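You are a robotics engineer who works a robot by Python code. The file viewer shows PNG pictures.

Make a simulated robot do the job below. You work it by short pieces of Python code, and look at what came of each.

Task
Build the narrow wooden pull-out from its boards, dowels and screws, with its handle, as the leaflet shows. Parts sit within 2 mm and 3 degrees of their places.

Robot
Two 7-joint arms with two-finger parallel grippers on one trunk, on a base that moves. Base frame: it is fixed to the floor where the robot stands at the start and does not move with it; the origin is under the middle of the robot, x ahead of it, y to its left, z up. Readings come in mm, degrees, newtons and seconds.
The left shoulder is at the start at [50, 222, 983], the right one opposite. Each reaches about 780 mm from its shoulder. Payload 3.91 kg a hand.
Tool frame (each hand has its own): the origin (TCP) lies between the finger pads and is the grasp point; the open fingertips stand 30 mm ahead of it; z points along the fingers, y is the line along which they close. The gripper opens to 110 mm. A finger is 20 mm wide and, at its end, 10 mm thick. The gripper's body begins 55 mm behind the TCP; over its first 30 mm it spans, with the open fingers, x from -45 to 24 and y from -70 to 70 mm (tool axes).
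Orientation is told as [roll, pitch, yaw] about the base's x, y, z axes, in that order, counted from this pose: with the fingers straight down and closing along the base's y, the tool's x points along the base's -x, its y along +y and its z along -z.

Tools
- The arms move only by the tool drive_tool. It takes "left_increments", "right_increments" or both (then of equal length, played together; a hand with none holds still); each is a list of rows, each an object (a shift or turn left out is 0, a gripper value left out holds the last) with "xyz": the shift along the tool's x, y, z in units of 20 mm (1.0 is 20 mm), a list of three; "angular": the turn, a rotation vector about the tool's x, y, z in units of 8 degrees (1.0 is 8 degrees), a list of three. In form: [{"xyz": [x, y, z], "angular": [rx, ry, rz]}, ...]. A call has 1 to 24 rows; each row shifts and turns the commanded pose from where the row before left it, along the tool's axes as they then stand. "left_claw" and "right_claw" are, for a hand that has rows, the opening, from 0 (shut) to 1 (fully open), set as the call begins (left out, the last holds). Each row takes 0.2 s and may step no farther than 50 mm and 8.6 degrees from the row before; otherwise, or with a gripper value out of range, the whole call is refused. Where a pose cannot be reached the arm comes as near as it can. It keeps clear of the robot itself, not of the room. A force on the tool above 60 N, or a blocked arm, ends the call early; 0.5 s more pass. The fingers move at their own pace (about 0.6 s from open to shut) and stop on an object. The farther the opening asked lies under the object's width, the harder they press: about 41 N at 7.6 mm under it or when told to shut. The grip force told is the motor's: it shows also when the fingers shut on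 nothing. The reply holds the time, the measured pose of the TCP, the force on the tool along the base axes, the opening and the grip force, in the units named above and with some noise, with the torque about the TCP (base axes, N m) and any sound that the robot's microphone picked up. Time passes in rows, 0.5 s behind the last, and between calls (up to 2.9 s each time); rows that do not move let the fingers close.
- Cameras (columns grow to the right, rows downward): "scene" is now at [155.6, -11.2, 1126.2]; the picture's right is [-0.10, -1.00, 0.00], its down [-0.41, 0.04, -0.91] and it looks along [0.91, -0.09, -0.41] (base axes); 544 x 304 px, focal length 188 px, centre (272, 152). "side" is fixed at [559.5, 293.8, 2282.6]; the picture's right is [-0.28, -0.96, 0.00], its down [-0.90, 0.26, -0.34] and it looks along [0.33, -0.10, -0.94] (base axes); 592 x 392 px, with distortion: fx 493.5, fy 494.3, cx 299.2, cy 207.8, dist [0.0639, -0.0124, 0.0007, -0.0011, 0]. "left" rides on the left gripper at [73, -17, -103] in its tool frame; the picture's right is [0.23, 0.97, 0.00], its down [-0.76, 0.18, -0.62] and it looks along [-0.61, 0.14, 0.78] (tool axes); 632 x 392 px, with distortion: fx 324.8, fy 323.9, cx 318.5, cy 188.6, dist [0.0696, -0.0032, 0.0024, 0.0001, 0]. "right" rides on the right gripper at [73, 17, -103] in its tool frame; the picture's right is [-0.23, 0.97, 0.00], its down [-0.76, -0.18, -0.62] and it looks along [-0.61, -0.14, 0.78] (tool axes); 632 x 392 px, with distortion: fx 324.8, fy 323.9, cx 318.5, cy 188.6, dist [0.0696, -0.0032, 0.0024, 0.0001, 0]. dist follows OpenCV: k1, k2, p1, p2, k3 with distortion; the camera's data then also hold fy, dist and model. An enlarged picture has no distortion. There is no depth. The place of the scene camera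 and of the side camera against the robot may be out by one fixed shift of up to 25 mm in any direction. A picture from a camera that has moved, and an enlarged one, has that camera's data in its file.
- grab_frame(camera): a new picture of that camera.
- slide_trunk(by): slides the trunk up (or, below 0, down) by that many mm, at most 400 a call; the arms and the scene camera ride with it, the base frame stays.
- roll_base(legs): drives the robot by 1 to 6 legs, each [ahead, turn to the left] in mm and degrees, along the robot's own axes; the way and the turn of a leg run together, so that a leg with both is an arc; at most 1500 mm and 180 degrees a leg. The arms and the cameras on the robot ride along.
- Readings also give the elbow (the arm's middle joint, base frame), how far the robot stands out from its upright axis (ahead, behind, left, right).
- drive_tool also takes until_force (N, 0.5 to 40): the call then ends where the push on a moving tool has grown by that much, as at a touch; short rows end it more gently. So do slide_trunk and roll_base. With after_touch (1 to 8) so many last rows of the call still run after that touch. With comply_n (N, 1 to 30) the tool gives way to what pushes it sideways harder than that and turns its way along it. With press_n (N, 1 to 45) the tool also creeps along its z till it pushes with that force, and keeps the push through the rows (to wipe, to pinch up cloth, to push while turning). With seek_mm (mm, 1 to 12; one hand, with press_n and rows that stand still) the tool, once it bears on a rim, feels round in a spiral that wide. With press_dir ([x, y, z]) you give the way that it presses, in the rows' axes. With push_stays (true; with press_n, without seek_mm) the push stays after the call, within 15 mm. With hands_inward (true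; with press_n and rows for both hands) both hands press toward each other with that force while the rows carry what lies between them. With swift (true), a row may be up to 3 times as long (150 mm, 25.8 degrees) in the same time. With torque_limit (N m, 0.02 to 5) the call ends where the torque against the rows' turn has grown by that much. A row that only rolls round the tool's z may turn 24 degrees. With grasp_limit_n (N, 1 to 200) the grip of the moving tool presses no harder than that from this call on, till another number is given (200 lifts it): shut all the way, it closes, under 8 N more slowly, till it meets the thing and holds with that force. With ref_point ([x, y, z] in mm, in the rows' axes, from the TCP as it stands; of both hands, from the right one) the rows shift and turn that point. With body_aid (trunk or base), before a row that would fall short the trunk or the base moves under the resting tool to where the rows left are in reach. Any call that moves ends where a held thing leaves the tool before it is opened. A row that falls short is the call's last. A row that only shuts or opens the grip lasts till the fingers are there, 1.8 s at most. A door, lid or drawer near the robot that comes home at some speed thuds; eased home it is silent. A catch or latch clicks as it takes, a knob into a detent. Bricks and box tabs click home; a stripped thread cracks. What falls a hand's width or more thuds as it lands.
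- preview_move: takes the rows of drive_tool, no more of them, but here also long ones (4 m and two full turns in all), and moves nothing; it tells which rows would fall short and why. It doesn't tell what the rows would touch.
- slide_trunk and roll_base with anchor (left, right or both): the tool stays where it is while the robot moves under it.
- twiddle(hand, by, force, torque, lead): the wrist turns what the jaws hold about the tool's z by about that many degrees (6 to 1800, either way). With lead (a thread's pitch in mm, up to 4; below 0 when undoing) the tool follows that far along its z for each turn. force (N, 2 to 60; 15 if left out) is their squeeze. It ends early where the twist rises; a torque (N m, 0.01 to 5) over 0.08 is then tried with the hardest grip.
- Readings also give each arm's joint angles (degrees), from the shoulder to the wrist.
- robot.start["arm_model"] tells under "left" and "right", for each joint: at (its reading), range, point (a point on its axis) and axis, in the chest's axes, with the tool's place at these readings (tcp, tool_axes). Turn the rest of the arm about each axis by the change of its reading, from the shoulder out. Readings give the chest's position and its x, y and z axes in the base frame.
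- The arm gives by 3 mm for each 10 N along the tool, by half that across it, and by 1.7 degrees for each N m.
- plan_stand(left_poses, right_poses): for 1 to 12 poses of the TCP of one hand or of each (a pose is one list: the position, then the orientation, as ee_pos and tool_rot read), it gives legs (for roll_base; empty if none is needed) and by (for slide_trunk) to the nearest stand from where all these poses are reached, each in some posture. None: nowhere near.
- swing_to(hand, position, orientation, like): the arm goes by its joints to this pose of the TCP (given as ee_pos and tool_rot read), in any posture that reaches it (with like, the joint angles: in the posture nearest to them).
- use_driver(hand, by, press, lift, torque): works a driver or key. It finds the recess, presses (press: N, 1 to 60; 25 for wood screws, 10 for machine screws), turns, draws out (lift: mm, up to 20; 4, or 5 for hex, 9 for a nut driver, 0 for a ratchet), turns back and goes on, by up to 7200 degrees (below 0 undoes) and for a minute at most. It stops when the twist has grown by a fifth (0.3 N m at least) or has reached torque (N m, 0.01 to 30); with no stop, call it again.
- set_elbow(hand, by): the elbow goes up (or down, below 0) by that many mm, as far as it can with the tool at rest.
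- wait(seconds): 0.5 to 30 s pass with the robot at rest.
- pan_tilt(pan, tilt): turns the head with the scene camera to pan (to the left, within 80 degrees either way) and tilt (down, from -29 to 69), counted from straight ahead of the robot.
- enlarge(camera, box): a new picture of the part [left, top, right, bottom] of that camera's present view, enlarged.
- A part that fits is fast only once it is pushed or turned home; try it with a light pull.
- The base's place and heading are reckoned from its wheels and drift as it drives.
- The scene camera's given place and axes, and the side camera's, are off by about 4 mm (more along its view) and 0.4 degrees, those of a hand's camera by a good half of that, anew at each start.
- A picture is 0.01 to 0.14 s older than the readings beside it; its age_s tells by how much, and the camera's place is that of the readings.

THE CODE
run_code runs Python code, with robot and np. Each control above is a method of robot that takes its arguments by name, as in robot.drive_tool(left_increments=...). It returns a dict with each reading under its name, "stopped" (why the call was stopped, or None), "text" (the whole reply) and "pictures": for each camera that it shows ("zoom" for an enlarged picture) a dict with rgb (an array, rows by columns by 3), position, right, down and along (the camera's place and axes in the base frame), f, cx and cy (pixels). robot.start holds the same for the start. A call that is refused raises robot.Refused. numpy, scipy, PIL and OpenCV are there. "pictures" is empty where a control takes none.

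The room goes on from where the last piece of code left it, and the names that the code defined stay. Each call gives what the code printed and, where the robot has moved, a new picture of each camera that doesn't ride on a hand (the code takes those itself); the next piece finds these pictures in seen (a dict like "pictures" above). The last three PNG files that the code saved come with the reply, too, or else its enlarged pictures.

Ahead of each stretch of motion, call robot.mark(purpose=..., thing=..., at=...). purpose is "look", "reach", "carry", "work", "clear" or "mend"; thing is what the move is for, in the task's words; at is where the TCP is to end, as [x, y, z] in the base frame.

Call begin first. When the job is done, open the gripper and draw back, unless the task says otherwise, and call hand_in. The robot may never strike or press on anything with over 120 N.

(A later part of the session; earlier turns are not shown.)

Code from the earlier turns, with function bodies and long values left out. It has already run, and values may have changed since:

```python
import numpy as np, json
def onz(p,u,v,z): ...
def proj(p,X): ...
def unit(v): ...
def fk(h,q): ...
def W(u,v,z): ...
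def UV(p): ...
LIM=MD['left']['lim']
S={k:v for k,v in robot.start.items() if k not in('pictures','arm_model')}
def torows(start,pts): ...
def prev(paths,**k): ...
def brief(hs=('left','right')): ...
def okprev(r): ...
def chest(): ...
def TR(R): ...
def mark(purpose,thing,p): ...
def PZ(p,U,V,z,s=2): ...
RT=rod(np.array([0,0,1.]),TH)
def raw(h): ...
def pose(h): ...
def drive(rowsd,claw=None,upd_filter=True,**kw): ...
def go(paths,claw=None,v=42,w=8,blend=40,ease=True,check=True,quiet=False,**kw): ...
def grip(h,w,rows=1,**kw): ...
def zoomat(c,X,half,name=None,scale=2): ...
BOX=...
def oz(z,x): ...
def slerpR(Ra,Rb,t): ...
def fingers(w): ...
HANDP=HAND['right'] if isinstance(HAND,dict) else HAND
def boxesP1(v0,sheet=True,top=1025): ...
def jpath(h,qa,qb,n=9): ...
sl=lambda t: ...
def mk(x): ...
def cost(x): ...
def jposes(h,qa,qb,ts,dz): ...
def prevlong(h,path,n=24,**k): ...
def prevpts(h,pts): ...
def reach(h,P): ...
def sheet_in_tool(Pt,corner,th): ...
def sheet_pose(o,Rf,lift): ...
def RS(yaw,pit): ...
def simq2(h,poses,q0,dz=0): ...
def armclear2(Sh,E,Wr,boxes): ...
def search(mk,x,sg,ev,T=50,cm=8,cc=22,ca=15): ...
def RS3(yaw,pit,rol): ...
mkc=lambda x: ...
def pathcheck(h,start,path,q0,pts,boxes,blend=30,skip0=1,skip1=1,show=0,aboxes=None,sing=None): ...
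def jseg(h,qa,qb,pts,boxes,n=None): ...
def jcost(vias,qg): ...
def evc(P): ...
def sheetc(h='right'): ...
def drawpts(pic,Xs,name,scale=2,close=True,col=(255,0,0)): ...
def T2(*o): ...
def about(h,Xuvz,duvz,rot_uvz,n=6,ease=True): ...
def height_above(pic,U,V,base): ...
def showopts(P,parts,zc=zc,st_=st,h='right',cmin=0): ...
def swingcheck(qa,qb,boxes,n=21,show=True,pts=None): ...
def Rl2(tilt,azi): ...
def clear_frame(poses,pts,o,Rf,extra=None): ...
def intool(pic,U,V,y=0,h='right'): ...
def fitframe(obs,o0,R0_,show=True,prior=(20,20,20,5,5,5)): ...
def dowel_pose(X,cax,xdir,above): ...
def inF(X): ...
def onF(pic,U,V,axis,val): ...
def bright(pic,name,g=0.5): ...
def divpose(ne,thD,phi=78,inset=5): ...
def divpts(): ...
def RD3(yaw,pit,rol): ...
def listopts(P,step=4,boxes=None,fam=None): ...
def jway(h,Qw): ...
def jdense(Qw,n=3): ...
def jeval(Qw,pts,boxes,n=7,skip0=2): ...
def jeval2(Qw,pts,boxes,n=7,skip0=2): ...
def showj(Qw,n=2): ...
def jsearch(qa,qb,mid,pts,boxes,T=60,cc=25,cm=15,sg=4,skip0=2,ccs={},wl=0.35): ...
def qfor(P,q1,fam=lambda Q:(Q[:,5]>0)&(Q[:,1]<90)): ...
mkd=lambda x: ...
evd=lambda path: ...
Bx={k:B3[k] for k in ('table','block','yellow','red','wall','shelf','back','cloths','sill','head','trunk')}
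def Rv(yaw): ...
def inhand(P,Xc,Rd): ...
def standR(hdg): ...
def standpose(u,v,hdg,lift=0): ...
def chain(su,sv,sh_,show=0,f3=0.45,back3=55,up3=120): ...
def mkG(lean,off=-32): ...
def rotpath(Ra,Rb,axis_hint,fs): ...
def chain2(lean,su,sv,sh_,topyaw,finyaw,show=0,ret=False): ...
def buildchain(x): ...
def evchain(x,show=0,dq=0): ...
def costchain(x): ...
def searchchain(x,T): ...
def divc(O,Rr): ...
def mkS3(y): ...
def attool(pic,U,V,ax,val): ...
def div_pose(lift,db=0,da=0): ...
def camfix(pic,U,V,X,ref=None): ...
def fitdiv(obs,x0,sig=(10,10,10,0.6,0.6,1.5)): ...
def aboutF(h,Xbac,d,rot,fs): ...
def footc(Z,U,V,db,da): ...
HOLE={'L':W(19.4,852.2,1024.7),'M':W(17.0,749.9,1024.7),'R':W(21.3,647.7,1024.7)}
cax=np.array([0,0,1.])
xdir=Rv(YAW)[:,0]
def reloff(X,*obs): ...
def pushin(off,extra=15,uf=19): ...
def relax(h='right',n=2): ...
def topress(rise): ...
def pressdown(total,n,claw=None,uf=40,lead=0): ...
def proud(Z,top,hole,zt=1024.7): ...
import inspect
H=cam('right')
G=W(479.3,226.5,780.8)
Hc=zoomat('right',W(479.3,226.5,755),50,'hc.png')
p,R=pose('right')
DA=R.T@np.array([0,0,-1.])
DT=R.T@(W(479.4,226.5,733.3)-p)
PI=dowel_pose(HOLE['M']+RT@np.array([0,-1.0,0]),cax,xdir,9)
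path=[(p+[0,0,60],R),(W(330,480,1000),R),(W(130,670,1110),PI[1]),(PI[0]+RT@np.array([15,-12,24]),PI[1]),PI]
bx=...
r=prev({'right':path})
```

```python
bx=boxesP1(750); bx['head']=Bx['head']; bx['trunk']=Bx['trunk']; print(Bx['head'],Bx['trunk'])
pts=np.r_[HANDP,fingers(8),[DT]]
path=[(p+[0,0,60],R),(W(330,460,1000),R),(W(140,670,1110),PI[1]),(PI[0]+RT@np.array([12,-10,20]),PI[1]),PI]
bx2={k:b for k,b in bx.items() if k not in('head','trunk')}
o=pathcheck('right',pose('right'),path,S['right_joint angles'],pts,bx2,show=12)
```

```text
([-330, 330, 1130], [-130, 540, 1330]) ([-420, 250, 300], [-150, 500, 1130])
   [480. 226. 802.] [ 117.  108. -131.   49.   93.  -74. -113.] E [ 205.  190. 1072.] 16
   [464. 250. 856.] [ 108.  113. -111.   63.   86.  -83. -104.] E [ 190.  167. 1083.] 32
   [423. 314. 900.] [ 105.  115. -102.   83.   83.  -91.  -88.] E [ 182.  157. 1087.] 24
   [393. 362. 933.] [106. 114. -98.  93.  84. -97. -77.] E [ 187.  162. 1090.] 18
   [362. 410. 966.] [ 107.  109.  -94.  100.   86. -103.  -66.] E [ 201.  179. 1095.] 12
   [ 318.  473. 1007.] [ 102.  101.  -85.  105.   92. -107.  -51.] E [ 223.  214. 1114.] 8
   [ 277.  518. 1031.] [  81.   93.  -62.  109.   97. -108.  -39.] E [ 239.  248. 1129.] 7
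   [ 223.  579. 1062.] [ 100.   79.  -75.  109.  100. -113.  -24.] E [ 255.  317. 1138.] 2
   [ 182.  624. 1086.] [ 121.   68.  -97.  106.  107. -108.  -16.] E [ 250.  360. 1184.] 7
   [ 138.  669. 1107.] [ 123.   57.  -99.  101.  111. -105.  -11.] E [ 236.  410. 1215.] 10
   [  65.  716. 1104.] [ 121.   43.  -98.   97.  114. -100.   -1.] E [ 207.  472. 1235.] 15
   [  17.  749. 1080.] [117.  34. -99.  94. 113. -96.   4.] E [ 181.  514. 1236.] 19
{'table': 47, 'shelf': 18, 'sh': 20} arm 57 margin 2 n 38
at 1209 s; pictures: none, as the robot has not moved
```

```python
path=[(p+[0,0,60],R),(W(360,500,975),R),(W(150,700,1100),PI[1]),(PI[0]+RT@np.array([12,-6,20]),PI[1]),PI]
o=pathcheck('right',pose('right'),path,S['right_joint angles'],pts,bx2,show=8)
if o[0]>4 and o[1]>15:
    mark('carry','dowel',PI[0]+[0,0,-16])
    go({'right':path},v=42,blend=40)
    Hc=zoomat('right',HOLE['M']+[0,0,5],40,'hc.png')
    Z=zoomat('scene',HOLE['M']+[0,0,5],20,'z.png')
```

```text
[480. 226. 802.] [ 117.  108. -131.   49.   93.  -74. -113.] E [ 205.  190. 1072.] 16
   [452. 290. 871.] [ 107.  112. -108.   71.   84.  -86.  -96.] E [ 191.  168. 1085.] 29
   [404. 398. 925.] [ 108.  107. -102.   88.   85.  -95.  -74.] E [ 208.  189. 1095.] 20
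   [364. 488. 969.] [ 110.   96. -100.   94.   88. -100.  -58.] E [ 234.  236. 1112.] 15
   [ 282.  574. 1021.] [ 112.   83.  -97.  101.   96. -104.  -37.] E [ 252.  297. 1139.] 11
   [ 210.  643. 1064.] [ 114.   68.  -95.  100.  102. -106.  -22.] E [ 252.  370. 1172.] 9
   [ 112.  714. 1100.] [ 116.   48.  -93.   94.  109. -105.   -8.] E [ 222.  459. 1212.] 10
   [  17.  749. 1080.] [114.  34. -93.  94. 110. -99.   5.] E [ 184.  519. 1221.] 16
{'table': 46, 'shelf': 17, 'sh': 19} arm 57 margin 9 n 39
right: uvz [  16.27  748.67 1081.35] z_ax [ 0.   -0.01 -1.  ] x_ax [ 0.57 -0.82  0.  ] F [0.6  0.05 0.4 ] T [-0.    0.01  0.  ] w 6.2 g 40.8
    q [114.0, 34.2, -94.0, 94.2, 110.7, -98.3, 5.0] elbow [ 183.99  519.34 1226.3 ]
at 1215 s; pictures: scene, side, hc.png, z.png
```

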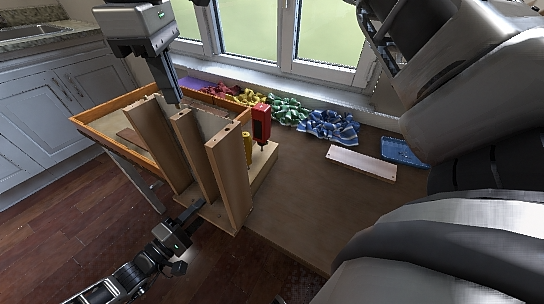

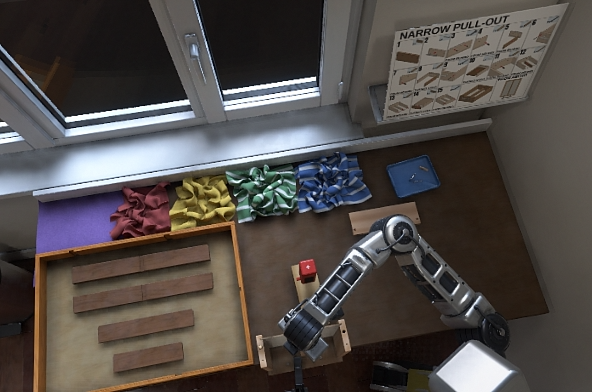

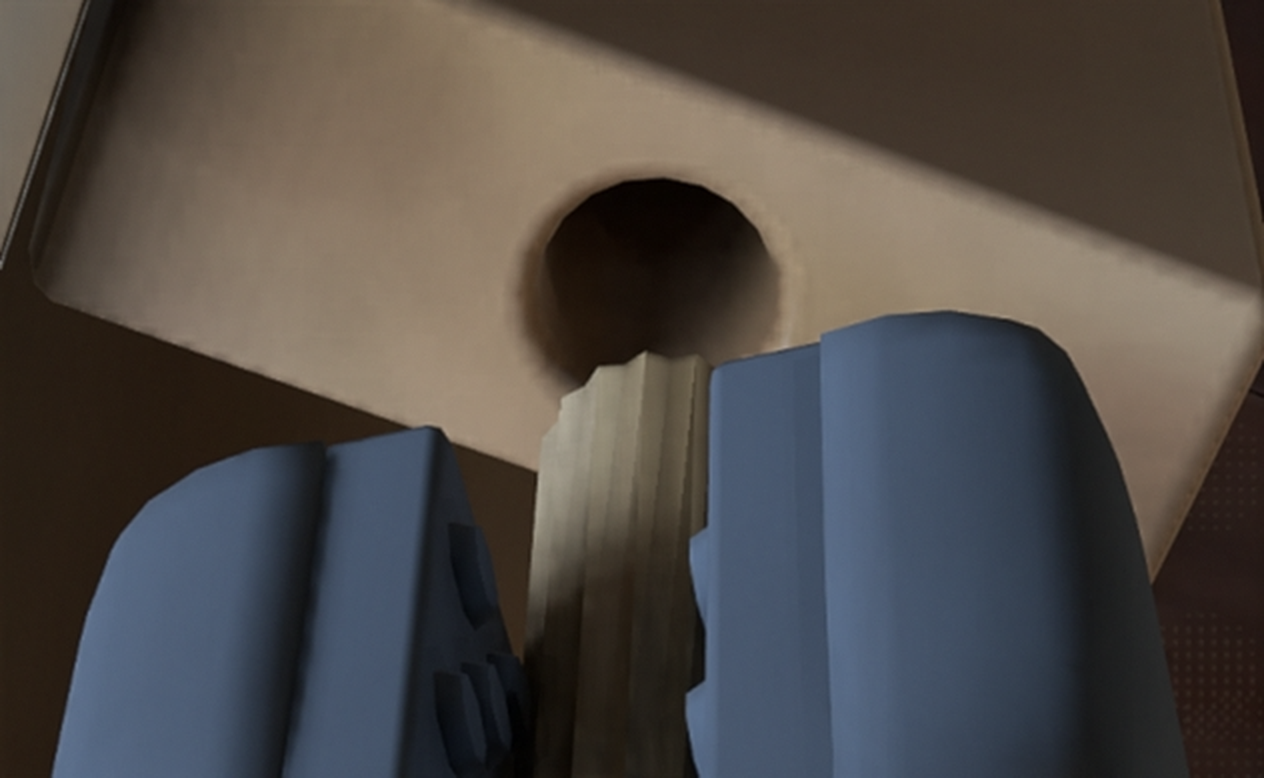

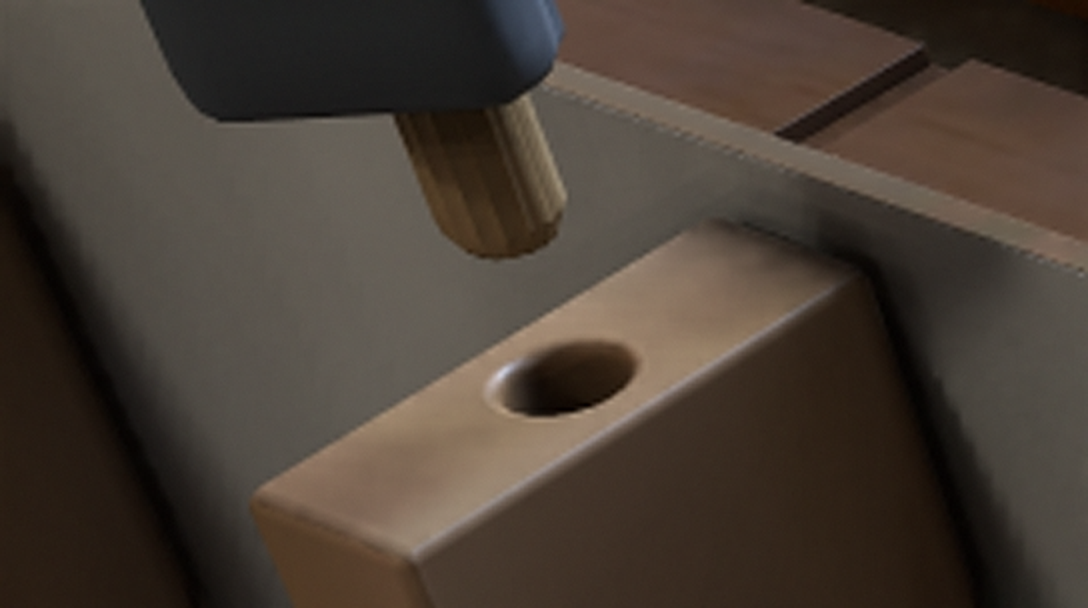

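```python
p,R=pose('right'); T_=p+R@DT
print(proj(Hc,T_)*2, proj(Z,T_)*2, proj(Hc,HOLE['M'])*2, proj(Z,HOLE['M'])*2)
tp=proj(Hc,T_)*2
print(reloff(HOLE['M'],(Hc,tp,(657,288)),(Z,(510,228),(563,377))))
print(UV(onz(Hc,657/2,288/2,1024.7)),UV(T_))
```

```text
[669.83 435.34] [519.7  248.82] [634.73 320.74] [570.5  369.78]
(array([-0.27, -0.7 , 11.59]), [0.2, 0.2])
[  16.74  748.53 1024.7 ] [  16.05  748.74 1034.66]
at 1215 s; pictures: none, as the robot has not moved
```

```python
mark('work','dowel',HOLE['M']+[0,0,38])
r=pushin(np.array([-0.27,-0.7,11.3]))
Z=zoomat('scene',HOLE['M']+[0,0,5],20,'z.png')
```

```text
left: uvz [-32.18 771.04 718.52] z_ax [ 1.   -0.09  0.01] x_ax [-0.09 -1.   -0.  ] F [1.03 0.8  1.1 ] T [-0.04  0.14  0.  ] w 50.4 g 41.4
    q [48.9, 11.9, -109.1, 53.4, -136.2, -45.6, -73.8] elbow [-419.08  729.67  921.6 ]
right: uvz [  16.54  749.37 1055.05] z_ax [ 0.   -0.01 -1.  ] x_ax [ 0.57 -0.82  0.  ] F [ 0.47 -0.76 13.2 ] T [-0.13 -0.12  0.02] w 6.2 g 40.8
    q [112.1, 34.9, -94.5, 95.8, 108.8, -96.4, 5.5] elbow [ 189.52  519.23 1215.9 ]
depth 6.800000000000136
at 1218 s; pictures: scene, side, z.png
```

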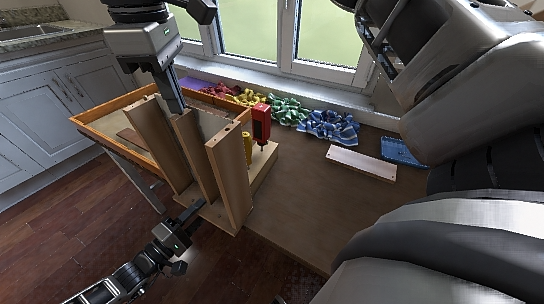

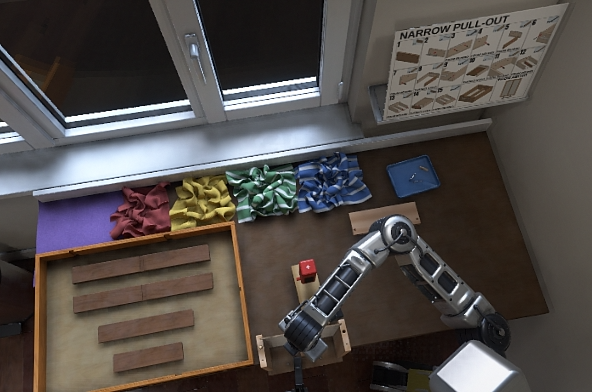

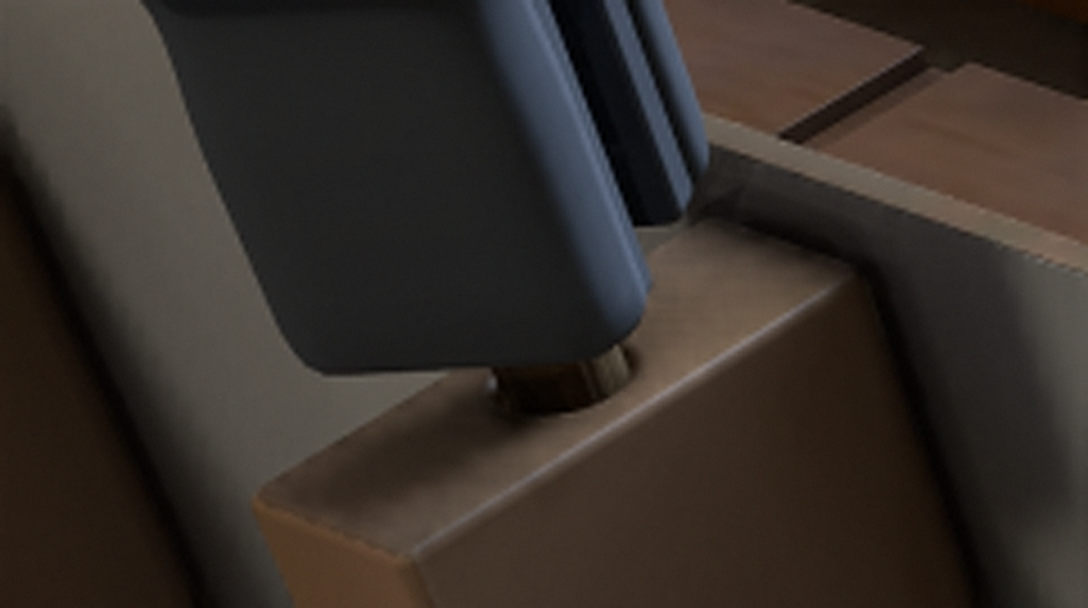

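```python
topress(17)
grip('right',0)
r=pressdown(35,12)
```

```text
F [0.5, -1.1, -4.7]
13.3 [  16.4   748.35 1082.  ]
right width 0.0 grip 29.9 F [-0.05  0.6   0.1 ] T [ 0.    0.   -0.01]
F [ 2.7 -1.4 38. ] tip z 1036.4 [  15.3  747.3 1066.4] w 0.0 left F [ 3.1  3.2 -2.1]
at 1226 s; pictures: scene, side
```

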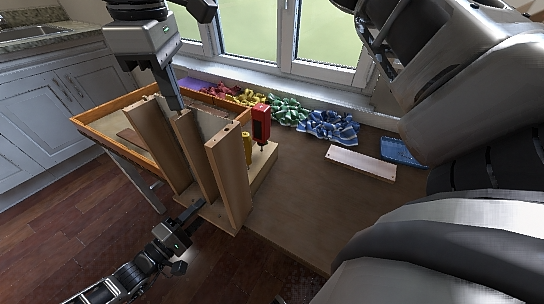

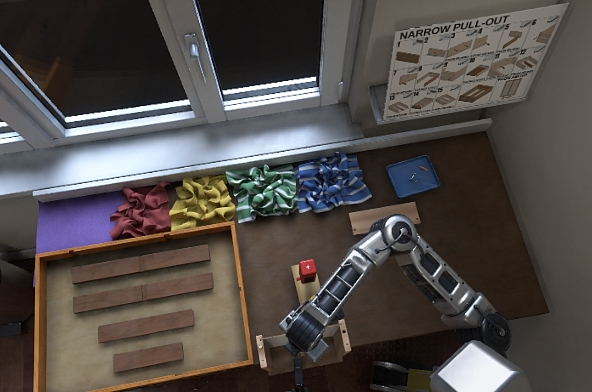

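```python
r=pressdown(8,5,uf=None)
if not r['stopped'] and S['right_ft_force'][2]<48:
    r=pressdown(4,3,uf=None)
```

```text
F [ 3.9 -1.4 47.8] tip z 1033.7 [  15.5  747.2 1063.7] w 0.0 left F [ 3.1  3.4 -3.7]
F [ 3.7 -0.6 54.3] tip z 1033.2 [  16.   747.5 1063.2] w 0.0 left F [ 4.   4.8 -4.2]
at 1230 s; pictures: scene, side
```

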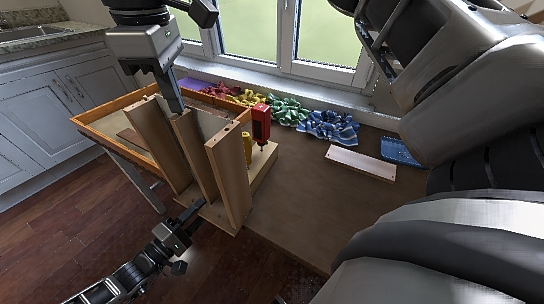

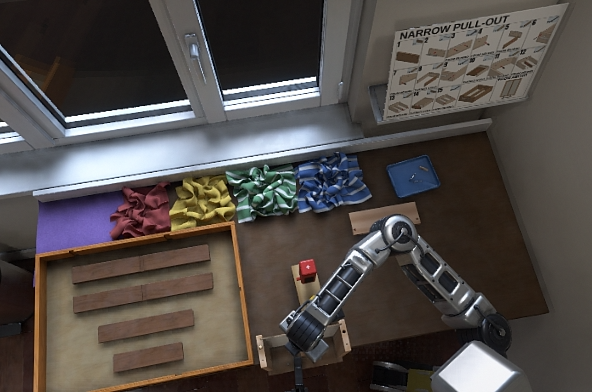

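```python
Zs=zoomat('side',W(505,262,737),20,'z.png')
print(PZ(H,443,220,737.3),PZ(H,518,162,737.3))
drawpts(Zs,[W(*PZ(H,443,220,737.3)),W(*PZ(H,518,162,737.3))],'z.png')
print(LIM, chest()[0], UV(chest()[0]+chest()[1]@np.array([50,-222.2,0])))
```

```text
[528.67 256.67 737.3 ] [512.95 231.72 737.3 ]
[[ -66.  170.]
 [ -23.  147.]
 [-147.  147.]
 [   2.  144.]
 [-164.  164.]
 [-115.  115.]
 [-172.  172.]] [ 353.7  -79.1 1121.7] [ -42.56  349.71 1122.  ]
at 1232 s; pictures: z.png
```

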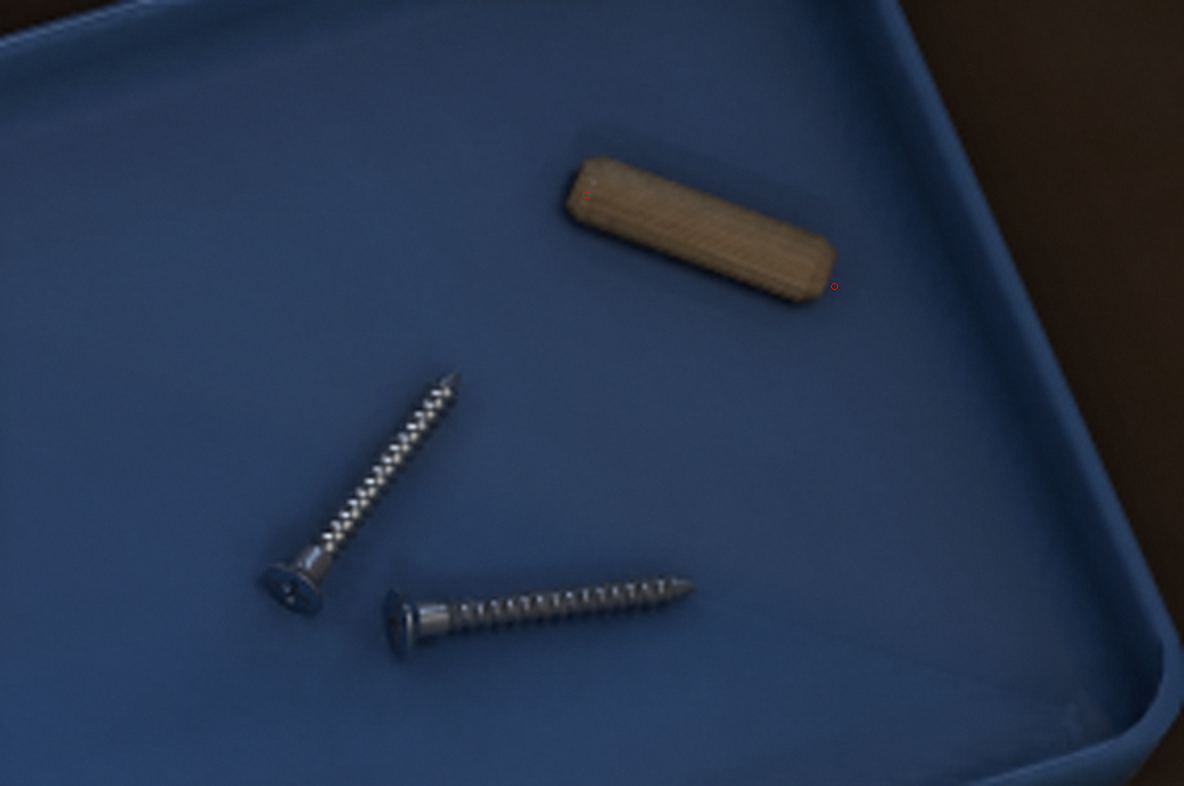

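```python
E1=np.array([529.0,257.0,737.3]); E2=np.array([513.4,232.0,737.3]); dd=unit(E1-E2); print(np.degrees(np.arctan2(dd[1],dd[0])))
def d3pose(near,th=0,camdir=-1,up=0,free=14):
    tip=E1 if near else E2; t=dd if near else -dd
    z=-np.cos(np.radians(th))*np.array([0,0,1.])+np.sin(np.radians(th))*t
    Rt=oz(z,dd*camdir); c=tip-t*(free+10); c[2]=733.3+10*abs(np.sin(np.radians(th)))+up
    return W(*(c-30*Rt[:,2])),TR(Rt)
p,R=pose('right'); p0=raw('right')[0]
for near in (1,0):
  for th in (0,5):
    P=d3pose(near,th); Ph=d3pose(near,th,up=40)
    path=[(p0+[0,0,40],R),(W(150,690,1090),R),(W(360,480,960),slerpR(R,P[1],0.5)),Ph,P]
    print(near,th,UV(P[0]),reach('right',P))
    o=pathcheck('right',(p0,R),path,S['right_joint angles'],np.r_[HANDP,fingers(14)],{k:b for k,b in bx2.items() if k!='table'},show=5)
```

```text
58.035836770066254
1 0 [516.29 236.64 763.3 ] t-50
   [  16.  747. 1085.] [ 113.   34.  -92.   93.  110. -100.    5.] E [ 182.  519. 1221.] 15
   [ 191.  649. 1065.] [ 113.   66.  -94.  101.  103. -105.  -12.] E [ 249.  378. 1177.] 10
   [331. 509. 978.] [ 109.   94. -100.  100.   90. -100.  -22.] E [ 236.  242. 1118.] 15
   [431. 370. 889.] [ 105.  106. -108.   80.   86.  -86.  -33.] E [ 207.  188. 1099.] 29
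   [516. 237. 763.] [  20.   68. -140.   -6.  209.  -77.  -71.] E [ 242.  298. 1049.] -45
{'shelf': 9, 'sh': 38} arm 20 margin -45 n 40
1 5 [514.91 234.42 764.06] Y
   [  16.  747. 1085.] [ 113.   34.  -92.   93.  110. -100.    5.] E [ 182.  519. 1221.] 15
   [ 191.  649. 1064.] [ 113.   66.  -94.  102.  103. -105.  -12.] E [ 250.  376. 1176.] 10
   [331. 509. 978.] [109.  96. -99. 101.  90. -98. -22.] E [ 233.  235. 1115.] 17
   [430. 369. 890.] [ 106.  109. -107.   82.   87.  -84.  -34.] E [ 200.  178. 1094.] 31
   [515. 234. 764.] [ 187.  107. -192.   11.   96.  -71.  -67.] E [ 232.  262. 1046.] -45
{'shelf': 19, 'sh': 38} arm 30 margin -45 n 40
0 0 [526.11 252.36 763.3 ] t-50
   [  16.  747. 1085.] [ 113.   34.  -92.   93.  110. -100.    5.] E [ 182.  518. 1221.] 15
   [ 194.  646. 1063.] [ 113.   66.  -95.  102.  103. -105.  -12.] E [ 250.  374. 1176.] 10
   [322. 518. 984.] [ 110.   93.  -99.  101.   91. -101.  -21.] E [ 238.  248. 1120.] 14
   [431. 382. 893.] [ 105.  105. -108.   79.   87.  -87.  -33.] E [ 212.  196. 1101.] 28
   [526. 252. 763.] [  62.   77. -160.   22.  189.  -64.  -73.] E [ 225.  269. 1018.] -25
{'shelf': 0, 'sh': 38} arm 10 margin -25 n 39
0 5 [527.49 254.58 764.06] t-100
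   [  16.  747. 1085.] [ 113.   34.  -92.   93.  110. -100.    5.] E [ 182.  518. 1221.] 15
   [ 194.  646. 1063.] [ 113.   66.  -95.  101.  103. -105.  -12.] E [ 250.  376. 1176.] 10
   [321. 519. 984.] [ 110.   92. -100.  100.   91. -102.  -21.] E [ 240.  254. 1123.] 13
   [432. 384. 893.] [ 104.  102. -108.   77.   86.  -89.  -32.] E [ 219.  207. 1105.] 26
   [527. 255. 764.] [  32.   51. -104.  -39.  156.  -95.  -68.] E [ 237.  258. 1072.] -41
{'shelf': 0, 'sh': 38} arm 0 margin -41 n 39
at 1235 s; pictures: scene, side
```

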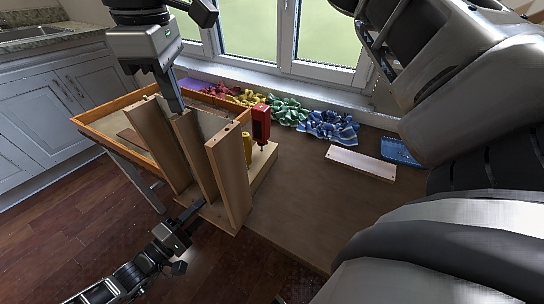

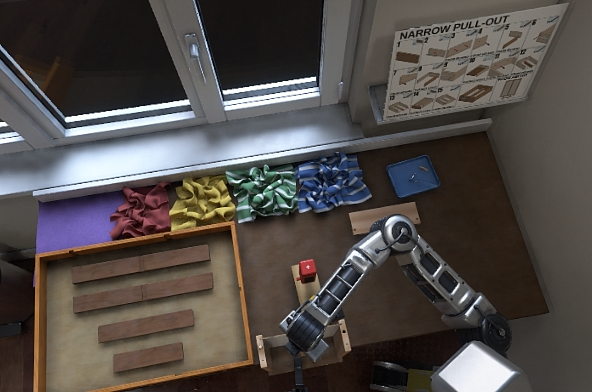

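```python
for q4 in (2,10,20,30,40,45.5):
    x,Rr,P_,A_=fk('right',np.array([124,107.7,-140,q4,95,-70,-114.])); print(q4,np.linalg.norm(x-190*Rr[:,2]-np.array([50,-222.2,0])).round(1),end='; ')
print()
def d3pose(th=0,ps=0,up=0,free=14):
    t=dd; s=np.array([t[1],-t[0],0])
    z=-np.array([0,0,1.])+np.tan(np.radians(th))*t+np.tan(np.radians(ps))*s
    Rt=oz(z,-dd); c=E1-t*(free+10); h=10*abs(np.sin(np.radians(th)))+14*abs(np.sin(np.radians(ps)))
    c=c+Rt[:,2]*(4-h)+[0,0,up]
    return W(*(c-30*Rt[:,2])),TR(Rt)
res={}
for th,ps in ((0,4),(0,6),(3,4),(3,6),(0,8)):
    P=d3pose(th,ps); Ph=d3pose(th,ps,up=40)
    path=[(p0+[0,0,40],R),(W(150,690,1090),R),(W(360,480,960),slerpR(R,P[1],0.5)),Ph,P]
    o=pathcheck('right',(p0,R),path,S['right_joint angles'],np.r_[HANDP,fingers(14)],{k:b for k,b in bx2.items() if k!='table'})
    res[th,ps]=o[4][-1]
    print(th,ps,UV(P[0]),np.round(o[:4]),o[4][-1].round())
print(HANDP.min(0),HANDP.max(0))
```

```text
2 586.2; 10 586.9; 20 583.7; 30 576.0; 40 564.0; 45.5 555.6; 
0 4 [514.7  237.64 764.21] [-16.  22.  33.  40.] [  62.   79. -150.   24.  175.  -57.  -67.]
0 6 [513.86 238.16 764.61] [-29.  28.  39.  39.] [  82.   79. -176.   32.  182.  -51.  -68.]
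3 4 [513.91 236.43 764.7 ] [-78.  28.  39.  40.] [ 174.   96. -225.   29.  135.  -57.  -59.]
3 6 [513.05 236.95 765.1 ] [-47.  33.  45.  40.] [ 146.   95. -194.   35.  129.  -54.  -55.]
0 8 [512.99 238.7  764.98] [-26.  34.  46.  39.] [  95.   84. -173.   37.  159.  -47.  -60.]
[ -45.  -60. -200.] [ 98.  60. -55.]
at 1235 s; pictures: none, as the robot has not moved
```

```python
bx3={k:b for k,b in bx2.items() if k!='table'}; bx3['sill']=Bx['sill']; bx3['cloths']=Bx['cloths']; print(Bx['sill'],Bx['cloths'])
for th,ps in ((0,6),(2,5),(0,8)):
    P=d3pose(th,ps); Ph=d3pose(th,ps,up=40)
    for mid in ([W(200,770,1070),W(440,560,880)],[W(220,760,1060),W(470,520,860)],[W(200,740,1070),W(420,560,900)]):
        path=[(p0+[0,0,40],R),(mid[0],R),(mid[1],slerpR(R,P[1],0.5)),Ph,P]
        o=pathcheck('right',(p0,R),path,S['right_joint angles'],np.r_[HANDP,fingers(14)],bx3)
        print(th,ps,UV(mid[1]),np.round(o[:4]),o[4][-1].round(),np.abs(np.diff(o[4],axis=0)).max().round())
```

```text
([560, -15, 730], [700, 1800, 2500]) ([455, 380, 730], [620, 1300, 800])
0 6 [440. 560. 880.] [ 6.  0. 19. 44.] [  68.   84. -141.   32.  156.  -52.  -61.] 20.0
0 6 [470. 520. 860.] [ 8.  0. 19. 44.] [  67.   84. -139.   32.  155.  -52.  -61.] 19.0
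0 6 [420. 560. 900.] [ 4.  0. 19. 42.] [  69.   84. -143.   32.  157.  -52.  -61.] 21.0
2 5 [440. 560. 880.] [ 2.  0. 20. 44.] [  66.   84. -142.   31.  162.  -52.  -64.] 21.0
2 5 [470. 520. 860.] [ 4.  0. 20. 44.] [  64.   85. -138.   31.  160.  -53.  -64.] 19.0
2 5 [420. 560. 900.] [ 1.  0. 20. 42.] [  68.   84. -145.   31.  163.  -52.  -65.] 23.0
0 8 [440. 560. 880.] [ 5.  0. 25. 44.] [  76.   87. -142.   37.  144.  -49.  -55.] 19.0
0 8 [470. 520. 860.] [ 7.  0. 25. 44.] [  74.   87. -140.   37.  144.  -49.  -55.] 18.0
0 8 [420. 560. 900.] [ 2.  0. 25. 42.] [  79.   87. -145.   37.  145.  -49.  -55.] 22.0
at 1235 s; pictures: none, as the robot has not moved
```

```python
bx3['sill']=([560,400,730],[700,1800,2500]); bx3['backwall']=BOX['backwall']; print(BOX['backwall'])
P=d3pose(0,7); Ph=d3pose(0,7,up=40)
path=[(p0+[0,0,40],R),(W(220,760,1060),R),(W(470,520,860),slerpR(R,P[1],0.5)),Ph,P]
o=pathcheck('right',(p0,R),path,S['right_joint angles'],np.r_[HANDP,fingers(14)],bx3,show=22)
```

```text
([620, -15, 700], [700, 1800, 2500])
   [  16.  748. 1085.] [ 113.   34.  -92.   93.  110. -100.    5.] E [ 182.  519. 1221.] 15
   [  54.  750. 1095.] [ 113.   37.  -92.   90.  109. -102.   -2.] E [ 192.  506. 1220.] 13
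   [  96.  752. 1086.] [ 112.   41.  -93.   87.  106. -102.   -9.] E [ 203.  493. 1211.] 13
   [ 138.  755. 1077.] [ 111.   43.  -94.   82.  104. -102.  -16.] E [ 211.  484. 1203.] 13
   [ 180.  758. 1068.] [ 110.   45.  -95.   76.  102. -102.  -24.] E [ 216.  479. 1197.] 13
   [ 221.  754. 1056.] [ 108.   47.  -96.   72.  100. -101.  -30.] E [ 221.  471. 1189.] 14
   [ 251.  730. 1035.] [107.  52. -98.  74.  98. -99. -30.] E [ 234.  447. 1178.] 16
   [ 278.  705. 1014.] [106.  58. -99.  77.  96. -97. -30.] E [ 244.  421. 1167.] 18
   [305. 679. 992.] [ 104.   63. -100.   78.   94.  -95.  -30.] E [ 250.  396. 1157.] 20
   [332. 653. 971.] [ 103.   68. -101.   78.   93.  -92.  -31.] E [ 254.  375. 1148.] 23
   [359. 627. 949.] [ 101.   71. -102.   77.   92.  -89.  -32.] E [ 255.  356. 1140.] 26
   [399. 588. 917.] [  98.   76. -104.   73.   91.  -84.  -35.] E [ 255.  336. 1130.] 31
   [426. 562. 895.] [  95.   77. -105.   68.   92.  -81.  -37.] E [ 255.  329. 1125.] 34
   [453. 536. 873.] [  92.   77. -106.   61.   94.  -77.  -40.] E [ 255.  327. 1120.] 38
   [472. 501. 857.] [  89.   79. -107.   58.   96.  -74.  -42.] E [ 254.  316. 1116.] 40
   [479. 460. 848.] [  89.   84. -108.   60.   95.  -72.  -40.] E [ 249.  289. 1115.] 39
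   [486. 418. 840.] [  87.   89. -108.   60.   96.  -70.  -39.] E [ 244.  267. 1115.] 39
   [492. 376. 832.] [  86.   92. -110.   59.   98.  -67.  -39.] E [ 238.  249. 1115.] 37
   [499. 334. 823.] [  85.   95. -112.   56.  101.  -65.  -40.] E [ 233.  236. 1115.] 35
   [505. 292. 815.] [  83.   96. -116.   52.  106.  -62.  -42.] E [ 230.  229. 1115.] 31
   [511. 251. 804.] [  82.   95. -123.   45.  117.  -58.  -47.] E [ 231.  232. 1113.] 24
   [513. 238. 765.] [  71.   86. -140.   35.  150.  -51.  -58.] E [ 244.  270. 1097.] 7
{'shelf': 31, 'red': 42, 'sh': 32, 'sill': 12, 'cloths': 0, 'backwall': 49} arm 42 margin 7 n 44
at 1235 s; pictures: none, as the robot has not moved
```

```python
path=[(p0+[0,0,40],R),(W(220,760,1060),R),(W(465,520,890),slerpR(R,P[1],0.5)),(W(500,320,840),slerpR(R,P[1],0.9)),Ph,P]
o=pathcheck('right',(p0,R),path,S['right_joint angles'],np.r_[HANDP,fingers(14)],bx3); print(np.round(o[:4]),o[4][-1].round()); qP=o[4][-1]; pathD3=path
DT3=np.array([-24,0,27.]); 
def horiz(az,X,above,DTx=DT3):
    d=np.array([-np.cos(np.radians(az)),np.sin(np.radians(az)),0]); Rr=TR(oz(d,[0,0,1])); return X+[0,0,above]-Rr@DTx,Rr
pts3=np.r_[HANDP,fingers(8),[DT3]]
for az in (-30,-15,0,15,30,40):
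    PI=horiz(az,HOLE['R'],9)
    for m1,f1 in ((W(420,470,900),0.3),(W(380,520,940),0.45),(W(420,400,900),0.15)):
        path=[(P[0]+[0,0,45],P[1]),(m1,slerpR(P[1],PI[1],f1)),(W(150,640,1070),slerpR(P[1],PI[1],0.9)),(PI[0]+RT@np.array([15,0,12]),PI[1]),PI]
        o=pathcheck('right',P,path,qP,pts3,bx3)
        print(az,UV(m1),np.round(o[:4]),o[4][-1].round(),np.abs(np.diff(o[4],axis=0)).max().round())
```

```text
[ 4. 13. 42. 43.] [  73.   86. -143.   35.  151.  -51.  -58.]
-30 [420. 470. 900.] [-17.  12.  33.  36.] [  71.   48.  -73.   77.  167. -113.   91.] 18.0
-30 [380. 520. 940.] [-18.  12.  32.  36.] [  70.   47.  -70.   77.  167. -113.   92.] 18.0
-30 [420. 400. 900.] [-16.  12.  42.  35.] [  71.   48.  -72.   77.  167. -113.   91.] 19.0
-15 [420. 470. 900.] [-9. 12. 29. 35.] [ 65.  58. -66.  87. 167. -99.  91.] 17.0
-15 [380. 520. 940.] [-11.  12.  27.  35.] [  62.   57.  -63.   87.  166. -100.   93.] 17.0
-15 [420. 400. 900.] [-8. 12. 42. 35.] [ 64.  57. -66.  87. 167. -99.  92.] 19.0
0 [420. 470. 900.] [-5. 11. 24. 35.] [ 50.  66. -51.  98. 165. -85.  93.] 17.0
0 [380. 520. 940.] [-6.  8. 21. 35.] [ 47.  65. -46.  98. 163. -85.  95.] 17.0
0 [420. 400. 900.] [-7. 12. 42. 34.] [ 56.  68. -59.  98. 168. -84.  91.] 19.0
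15 [420. 470. 900.] [-7.  7. 19. 35.] [ 37.  77. -43. 110. 169. -68.  89.] 17.0
15 [380. 520. 940.] [-6.  3. 15. 35.] [ 33.  76. -38. 110. 168. -68.  90.] 17.0
15 [420. 400. 900.] [-10.  12.  42.  34.] [ 50.  79. -58. 110. 173. -67.  85.] 18.0
30 [420. 470. 900.] [-19.   3.  15.  35.] [ 70.  91. -84. 121. 183. -50.  75.] 16.0
30 [380. 520. 940.] [-19.   0.  10.  36.] [ 59.  91. -73. 121. 183. -50.  74.] 16.0
30 [420. 400. 900.] [-19.  12.  42.  35.] [ 81.  91. -95. 121. 183. -50.  75.] 18.0
40 [420. 470. 900.] [-11.   1.  13.  36.] [ 129.  101. -140.  129.  173.  -39.   83.] 16.0
40 [380. 520. 940.] [-12.   0.   8.  36.] [ 123.  100. -135.  129.  176.  -39.   81.] 16.0
40 [420. 400. 900.] [-9. 12. 42. 36.] [ 142.  105. -150.  129.  165.  -40.   91.] 18.0
at 1235 s; pictures: none, as the robot has not moved
```

```python
for az in (-15,0,15,25):
    print('az',az); PI=horiz(az,HOLE['R'],9); listopts(PI,8,bx3)
```

```text
az -15
q6<0 13
    [  38.   34.  -13.   88.  143. -112.  121.] [173. 449. 934.] 38 3
    [  39.   37.  -17.   88.  145. -110.  118.] [182. 444. 942.] 41 5
    [  40.   39.  -20.   88.  147. -109.  116.] [191. 439. 951.] 44 6
    [  41.   42.  -24.   88.  149. -107.  113.] [199. 434. 960.] 45 8
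    [  43.   44.  -28.   88.  151. -106.  111.] [207. 430. 970.] 46 9
    [  45.   47.  -32.   88.  153. -104.  108.] [214. 426. 980.] 48 11
    [  47.   49.  -37.   88.  155. -103.  106.] [220. 423. 991.] 50 9
    [  50.   51.  -42.   88.  158. -102.  103.] [ 226.  421. 1002.] 51 6
    [  53.   53.  -47.   88.  160. -101.  100.] [ 232.  418. 1014.] 53 4
    [ -60.  134.   31.   88. -161. -101.   56.] [ 223.  459. 1210.] 55 3
    [ -58.  137.   26.   88. -159. -102.   53.] [ 216.  465. 1219.] 55 5
    [ -57.  139.   22.   88. -156. -103.   50.] [ 209.  472. 1228.] 55 8
    [ -56.  142.   19.   88. -154. -104.   48.] [ 202.  479. 1236.] 55 5
q6>0 28
    [ 38.  34. -13.  88. -37. 112. -59.] [173. 449. 934.] 38 3
    [ 41.  42. -24.  88. -31. 107. -67.] [199. 434. 960.] 45 8
    [ 47.  49. -37.  88. -25. 103. -74.] [220. 423. 991.] 50 12
    [ 57.  55. -53.  88. -18. 100. -82.] [ 236.  417. 1026.] 55 15
    [ 70.  58. -73.  88. -10.  98. -91.] [ 247.  416. 1065.] 55 17
    [ 86.  59. -95.  88.  -3.  97. -99.] [ 250.  419. 1104.] 55 18
    [ 101.   57. -117.   88.    4.   97. -108.] [ 247.  428. 1142.] 55 18
    [ 112.   52. -135.   88.   12.   98. -116.] [ 238.  441. 1178.] 55 12
    [ -60.  134.   31.   88.   19.  101. -124.] [ 223.  459. 1210.] 55 6
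    [ -56.  142.   19.   88.   26.  104. -132.] [ 202.  479. 1236.] 55 5
az 0
q6<0 22
    [  28.   23.    9.   99.  128. -111.  133.] [124. 445. 887.] 55 4
    [  28.   29.    5.   99.  132. -106.  129.] [145. 427. 897.] 57 9
    [  27.   35.   -1.   99.  136. -102.  125.] [165. 411. 910.] 60 13
    [ 28.  41.  -6.  99. 140. -98. 120.] [184. 396. 927.] 60 17
    [ 29.  47. -13.  99. 145. -94. 115.] [202. 384. 946.] 60 19
    [ 32.  52. -20.  99. 150. -91. 110.] [218. 374. 969.] 60 14
    [ 36.  58. -29.  99. 155. -88. 105.] [231. 366. 994.] 60 9
    [ 43.  63. -40.  99. 161. -85.  99.] [ 242.  361. 1020.] 60 3
    [ -50.  127.   20.   99. -156.  -87.   53.] [ 233.  411. 1223.] 60 8
    [ -47.  133.   13.   99. -151.  -90.   48.] [ 220.  427. 1243.] 60 13
    [ -46.  139.    7.   99. -146.  -93.   43.] [ 205.  445. 1261.] 60 8
q6>0 36
    [ 28.  23.   9.  99. -52. 111. -47.] [124. 445. 887.] 55 4
    [ 27.  35.  -1.  99. -44. 102. -55.] [165. 411. 910.] 60 13
    [ 29.  47. -13.  99. -35.  94. -65.] [202. 384. 946.] 60 21
    [ 36.  58. -29.  99. -25.  88. -75.] [231. 366. 994.] 60 27
    [ 53.  67. -55.  99. -14.  84. -87.] [ 250.  359. 1048.] 60 31
    [ 85.  70. -95.  99.  -2.  82. -99.] [ 258.  364. 1105.] 60 33
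    [ 114.   65. -132.   99.   10.   83. -112.] [ 254.  379. 1162.] 60 15
    [ -55.  122.   29.   99.   19.   85. -121.] [ 244.  397. 1200.] 60 11
    [ -47.  133.   13.   99.   29.   90. -132.] [ 220.  427. 1243.] 60 14
az 15
q6<0 28
    [  23.   14.   23.  110.  117. -110.  141.] [ 82. 441. 862.] 88 5
    [  19.   23.   17.  110.  122. -101.  136.] [114. 407. 869.] 88 14
    [ 17.  33.  11. 110. 128. -93. 130.] [146. 375. 886.] 88 22
    [ 15.  42.   5. 110. 135. -85. 123.] [176. 348. 912.] 88 29
    [ 15.  52.  -1. 110. 143. -79. 116.] [203. 327. 945.] 88 21
    [ 16.  62. -10. 110. 151. -73. 107.] [225. 312. 985.] 88 13
    [ -41.  113.   17.  110. -159.  -70.   58.] [ 248.  339. 1197.] 88 5
    [ -36.  122.    6.  110. -150.  -74.   49.] [ 235.  364. 1235.] 88 14
    [ -36.  132.   -1.  110. -141.  -80.   40.] [ 215.  394. 1267.] 88 15
    [ -37.  142.   -8.  110. -134.  -86.   33.] [ 191.  427. 1291.] 88 5
q6>0 40
    [ 23.  14.  23. 110. -63. 110. -39.] [ 82. 441. 862.] 88 5
    [ 18.  30.  13. 110. -54.  95. -48.] [136. 385. 879.] 88 20
    [ 15.  46.   3. 110. -43.  83. -59.] [186. 341. 922.] 88 32
    [ 16.  62. -10. 110. -29.  73. -73.] [225. 312. 985.] 88 34
    [ 35.  76. -40. 110. -12.  67. -90.] [ 250.  303. 1060.] 88 34
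    [ 115.   78. -130.  110.    7.   67. -108.] [ 256.  316. 1138.] 88 17
    [ -41.  113.   17.  110.   21.   70. -122.] [ 248.  339. 1197.] 88 25
    [ -36.  129.    1.  110.   36.   78. -137.] [ 222.  383. 1258.] 88 18
az 25
q6<0 33
    [  19.   10.   29.  118.  110. -107.  143.] [ 60. 433. 850.] 113 8
    [ 15.  19.  24. 118. 115. -97. 139.] [ 92. 394. 854.] 113 18
    [ 10.  32.  17. 118. 123. -85. 132.] [135. 348. 876.] 113 26
    [  5.  45.  11. 118. 133. -74. 124.] [174. 309. 914.] 113 26
    [  2.  59.   5. 118. 145. -65. 113.] [208. 283. 966.] 113 19
    [  1.  72.  -3. 118. 159. -58.  99.] [ 233.  269. 1026.] 113 5
    [ -26.  117.   -3.  118. -148.  -63.   47.] [ 236.  325. 1230.] 113 16
    [ -28.  130.   -9.  118. -135.  -72.   35.] [ 213.  367. 1276.] 113 17
    [ -32.  143.  -15.  118. -125.  -83.   26.] [ 181.  417. 1308.] 113 4
q6>0 43
    [ 19.  10.  29. 118. -70. 107. -37.] [ 60. 433. 850.] 113 8
    [ 13.  23.  22. 118. -63.  94. -42.] [103. 382. 858.] 113 21
    [  7.  39.  14. 118. -52.  80. -52.] [155. 327. 893.] 113 26
    [  3.  55.   7. 118. -39.  67. -64.] [200. 288. 952.] 113 26
    [  1.  72.  -3. 118. -21.  58. -81.] [ 233.  269. 1026.] 113 26
    [  64.   87.  -76.  118.    0.   55. -102.] [ 249.  273. 1108.] 113 26
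    [ -27.  103.    7.  118.   17.   57. -118.] [ 249.  293. 1172.] 113 26
    [ -26.  120.   -5.  118.   36.   65. -136.] [ 231.  335. 1243.] 113 26
    [ -30.  137.  -12.  118.   50.   77. -149.] [ 198.  392. 1294.] 113 10
at 1235 s; pictures: none, as the robot has not moved
```

```python
p,R=pose('right'); p0=raw('right')[0]
mark('clear','dowel',p0+[0,0,14])
go({'right':[(p0+[0,0,14],R)]},v=18,check=False)
P=d3pose(1.5,7); Ph=(P[0]-P[1][:,2]*28,P[1])
path=[(p0+[0,0,40],R),(W(220,760,1060),R),(W(465,520,890),slerpR(R,P[1],0.5)),(W(497,320,840),slerpR(R,P[1],0.9)),Ph]
o=pathcheck('right',pose('right'),path,S['right_joint angles'],np.r_[HANDP,fingers(14)],bx3); print(np.round(o[:4]),o[4][-1].round())
if o[0]>4 and o[1]>8:
    mark('reach','dowel',P[0])
    go({'right':path},claw={'right':16},v=44,blend=35)
    Hc=zoomat('right',W(519,241,737),50,'hc.png')
    Z=zoomat('scene',HOLE['M']+[0,0,5],20,'z.png')
```

```text
right: uvz [  14.82  748.03 1077.77] z_ax [ 0.   -0.01 -1.  ] x_ax [ 0.57 -0.82  0.01] F [ 0.56  0.45 -0.1 ] T [-0.04 -0.    0.  ] w 0.0 g 30.6
    q [112.9, 34.5, -93.1, 94.8, 109.8, -98.5, 5.5] elbow [ 186.78  520.59 1220.7 ]
[13. 16. 49. 42.] [  93.   97. -134.   44.  118.  -56.  -48.]
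right: uvz [510.37 238.   788.82] z_ax [ 0.12 -0.04 -0.99] x_ax [-0.52 -0.85 -0.03] F [ 0.76 -0.63  0.2 ] T [-0.02 -0.   -0.01] w 15.9 g 0.0
    q [89.3, 96.2, -134.0, 43.5, 121.9, -54.7, -49.2] elbow [ 230.83  228.36 1105.  ]
at 1242 s; pictures: scene, side, hc.png, z.png
```

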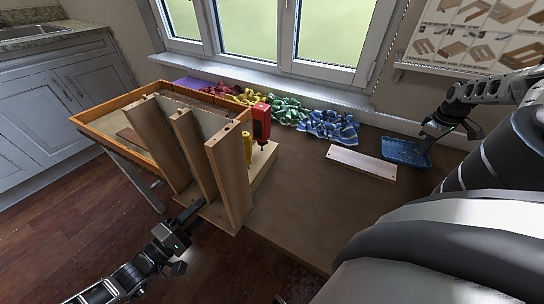

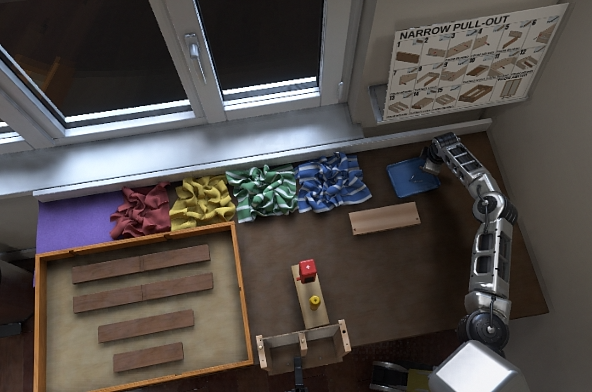

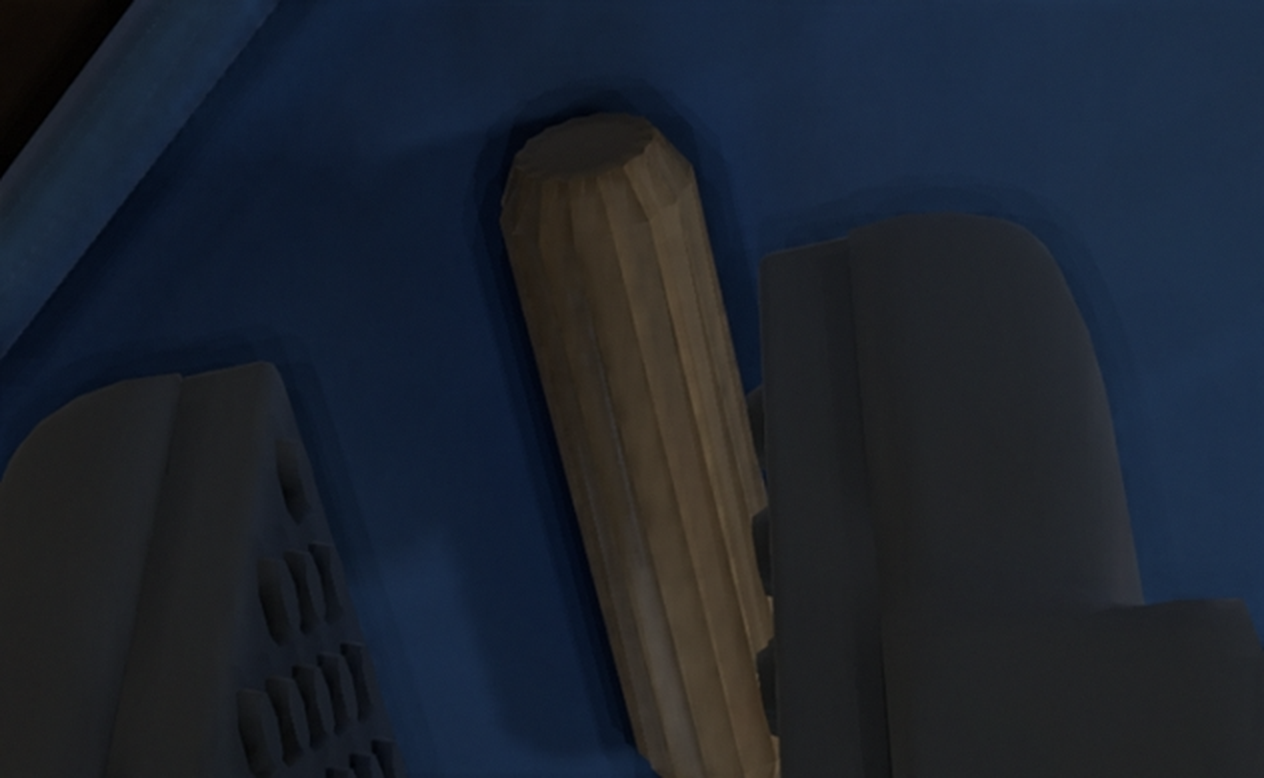

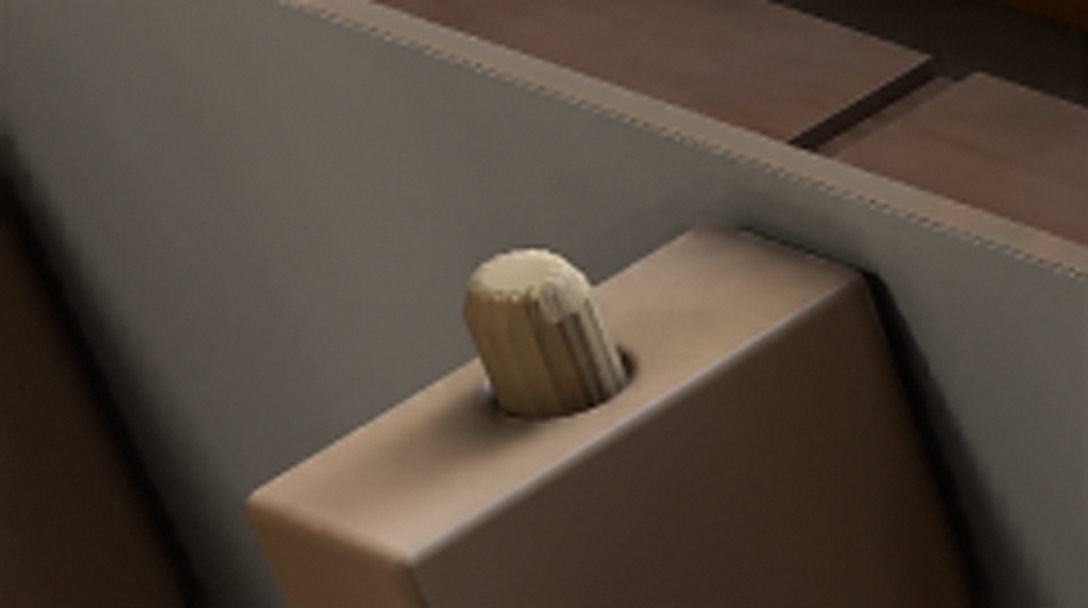

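```python
print('proud',proud(Z,(517,273),(562,378)))
a=PZ(Hc,585,146,737.3); b=PZ(Hc,706,735,737.3); print(a,b,np.degrees(np.arctan2(*(b-a)[[1,0]])))
p,R=pose('right'); print(UV(p+R@np.array([0,0,30.])))
```

```text
proud [np.float64(7.95), np.float64(0.21)]
[512.54 231.95 737.3 ] [528.74 255.41 737.3 ] 55.37955510303558
[513.91 236.81 759.06]
at 1242 s; pictures: none, as the robot has not moved
```

```python
E2=np.array([512.55,231.95,737.3]); dd=np.array([np.cos(np.radians(56)),np.sin(np.radians(56)),0]); E1=E2+30*dd
P=d3pose(1.5,7,free=14.5); print(UV(P[0]),UV(P[0]+30*P[1][:,2]))
p,R=pose('right'); zt=P[1][:,2]
pts=[(p+(P[0]-zt*4-p)*f,slerpR(R,P[1],min(1,f*2))) for f in np.linspace(0,1,6)[1:]]+[(P[0]+zt*k,P[1]) for k in (-2.5,-1,0.5,2,3.5)]
r=drive({'right':torows((p,R),pts)},until_force=2.5); brief(['right'])
Hc=zoomat('right',W(517,238,737),50,'hc.png')
```

```text
[512.39 237.81 765.05] [515.86 236.42 735.28]
STOPPED stopped in row 10 (right hand): the force on the tool changed by as much as was asked; the
right: uvz [512.56 239.08 766.26] z_ax [ 0.12 -0.04 -0.99] x_ax [-0.56 -0.83 -0.03] F [-0.4  -0.04  0.7 ] T [ 0.01 -0.01  0.01] w 15.9 g 0.1
    q [80.1, 88.9, -144.0, 37.9, 144.9, -49.7, -54.9] elbow [ 240.18  262.84 1100.4 ]
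at 1247 s; pictures: scene, side, hc.png
```

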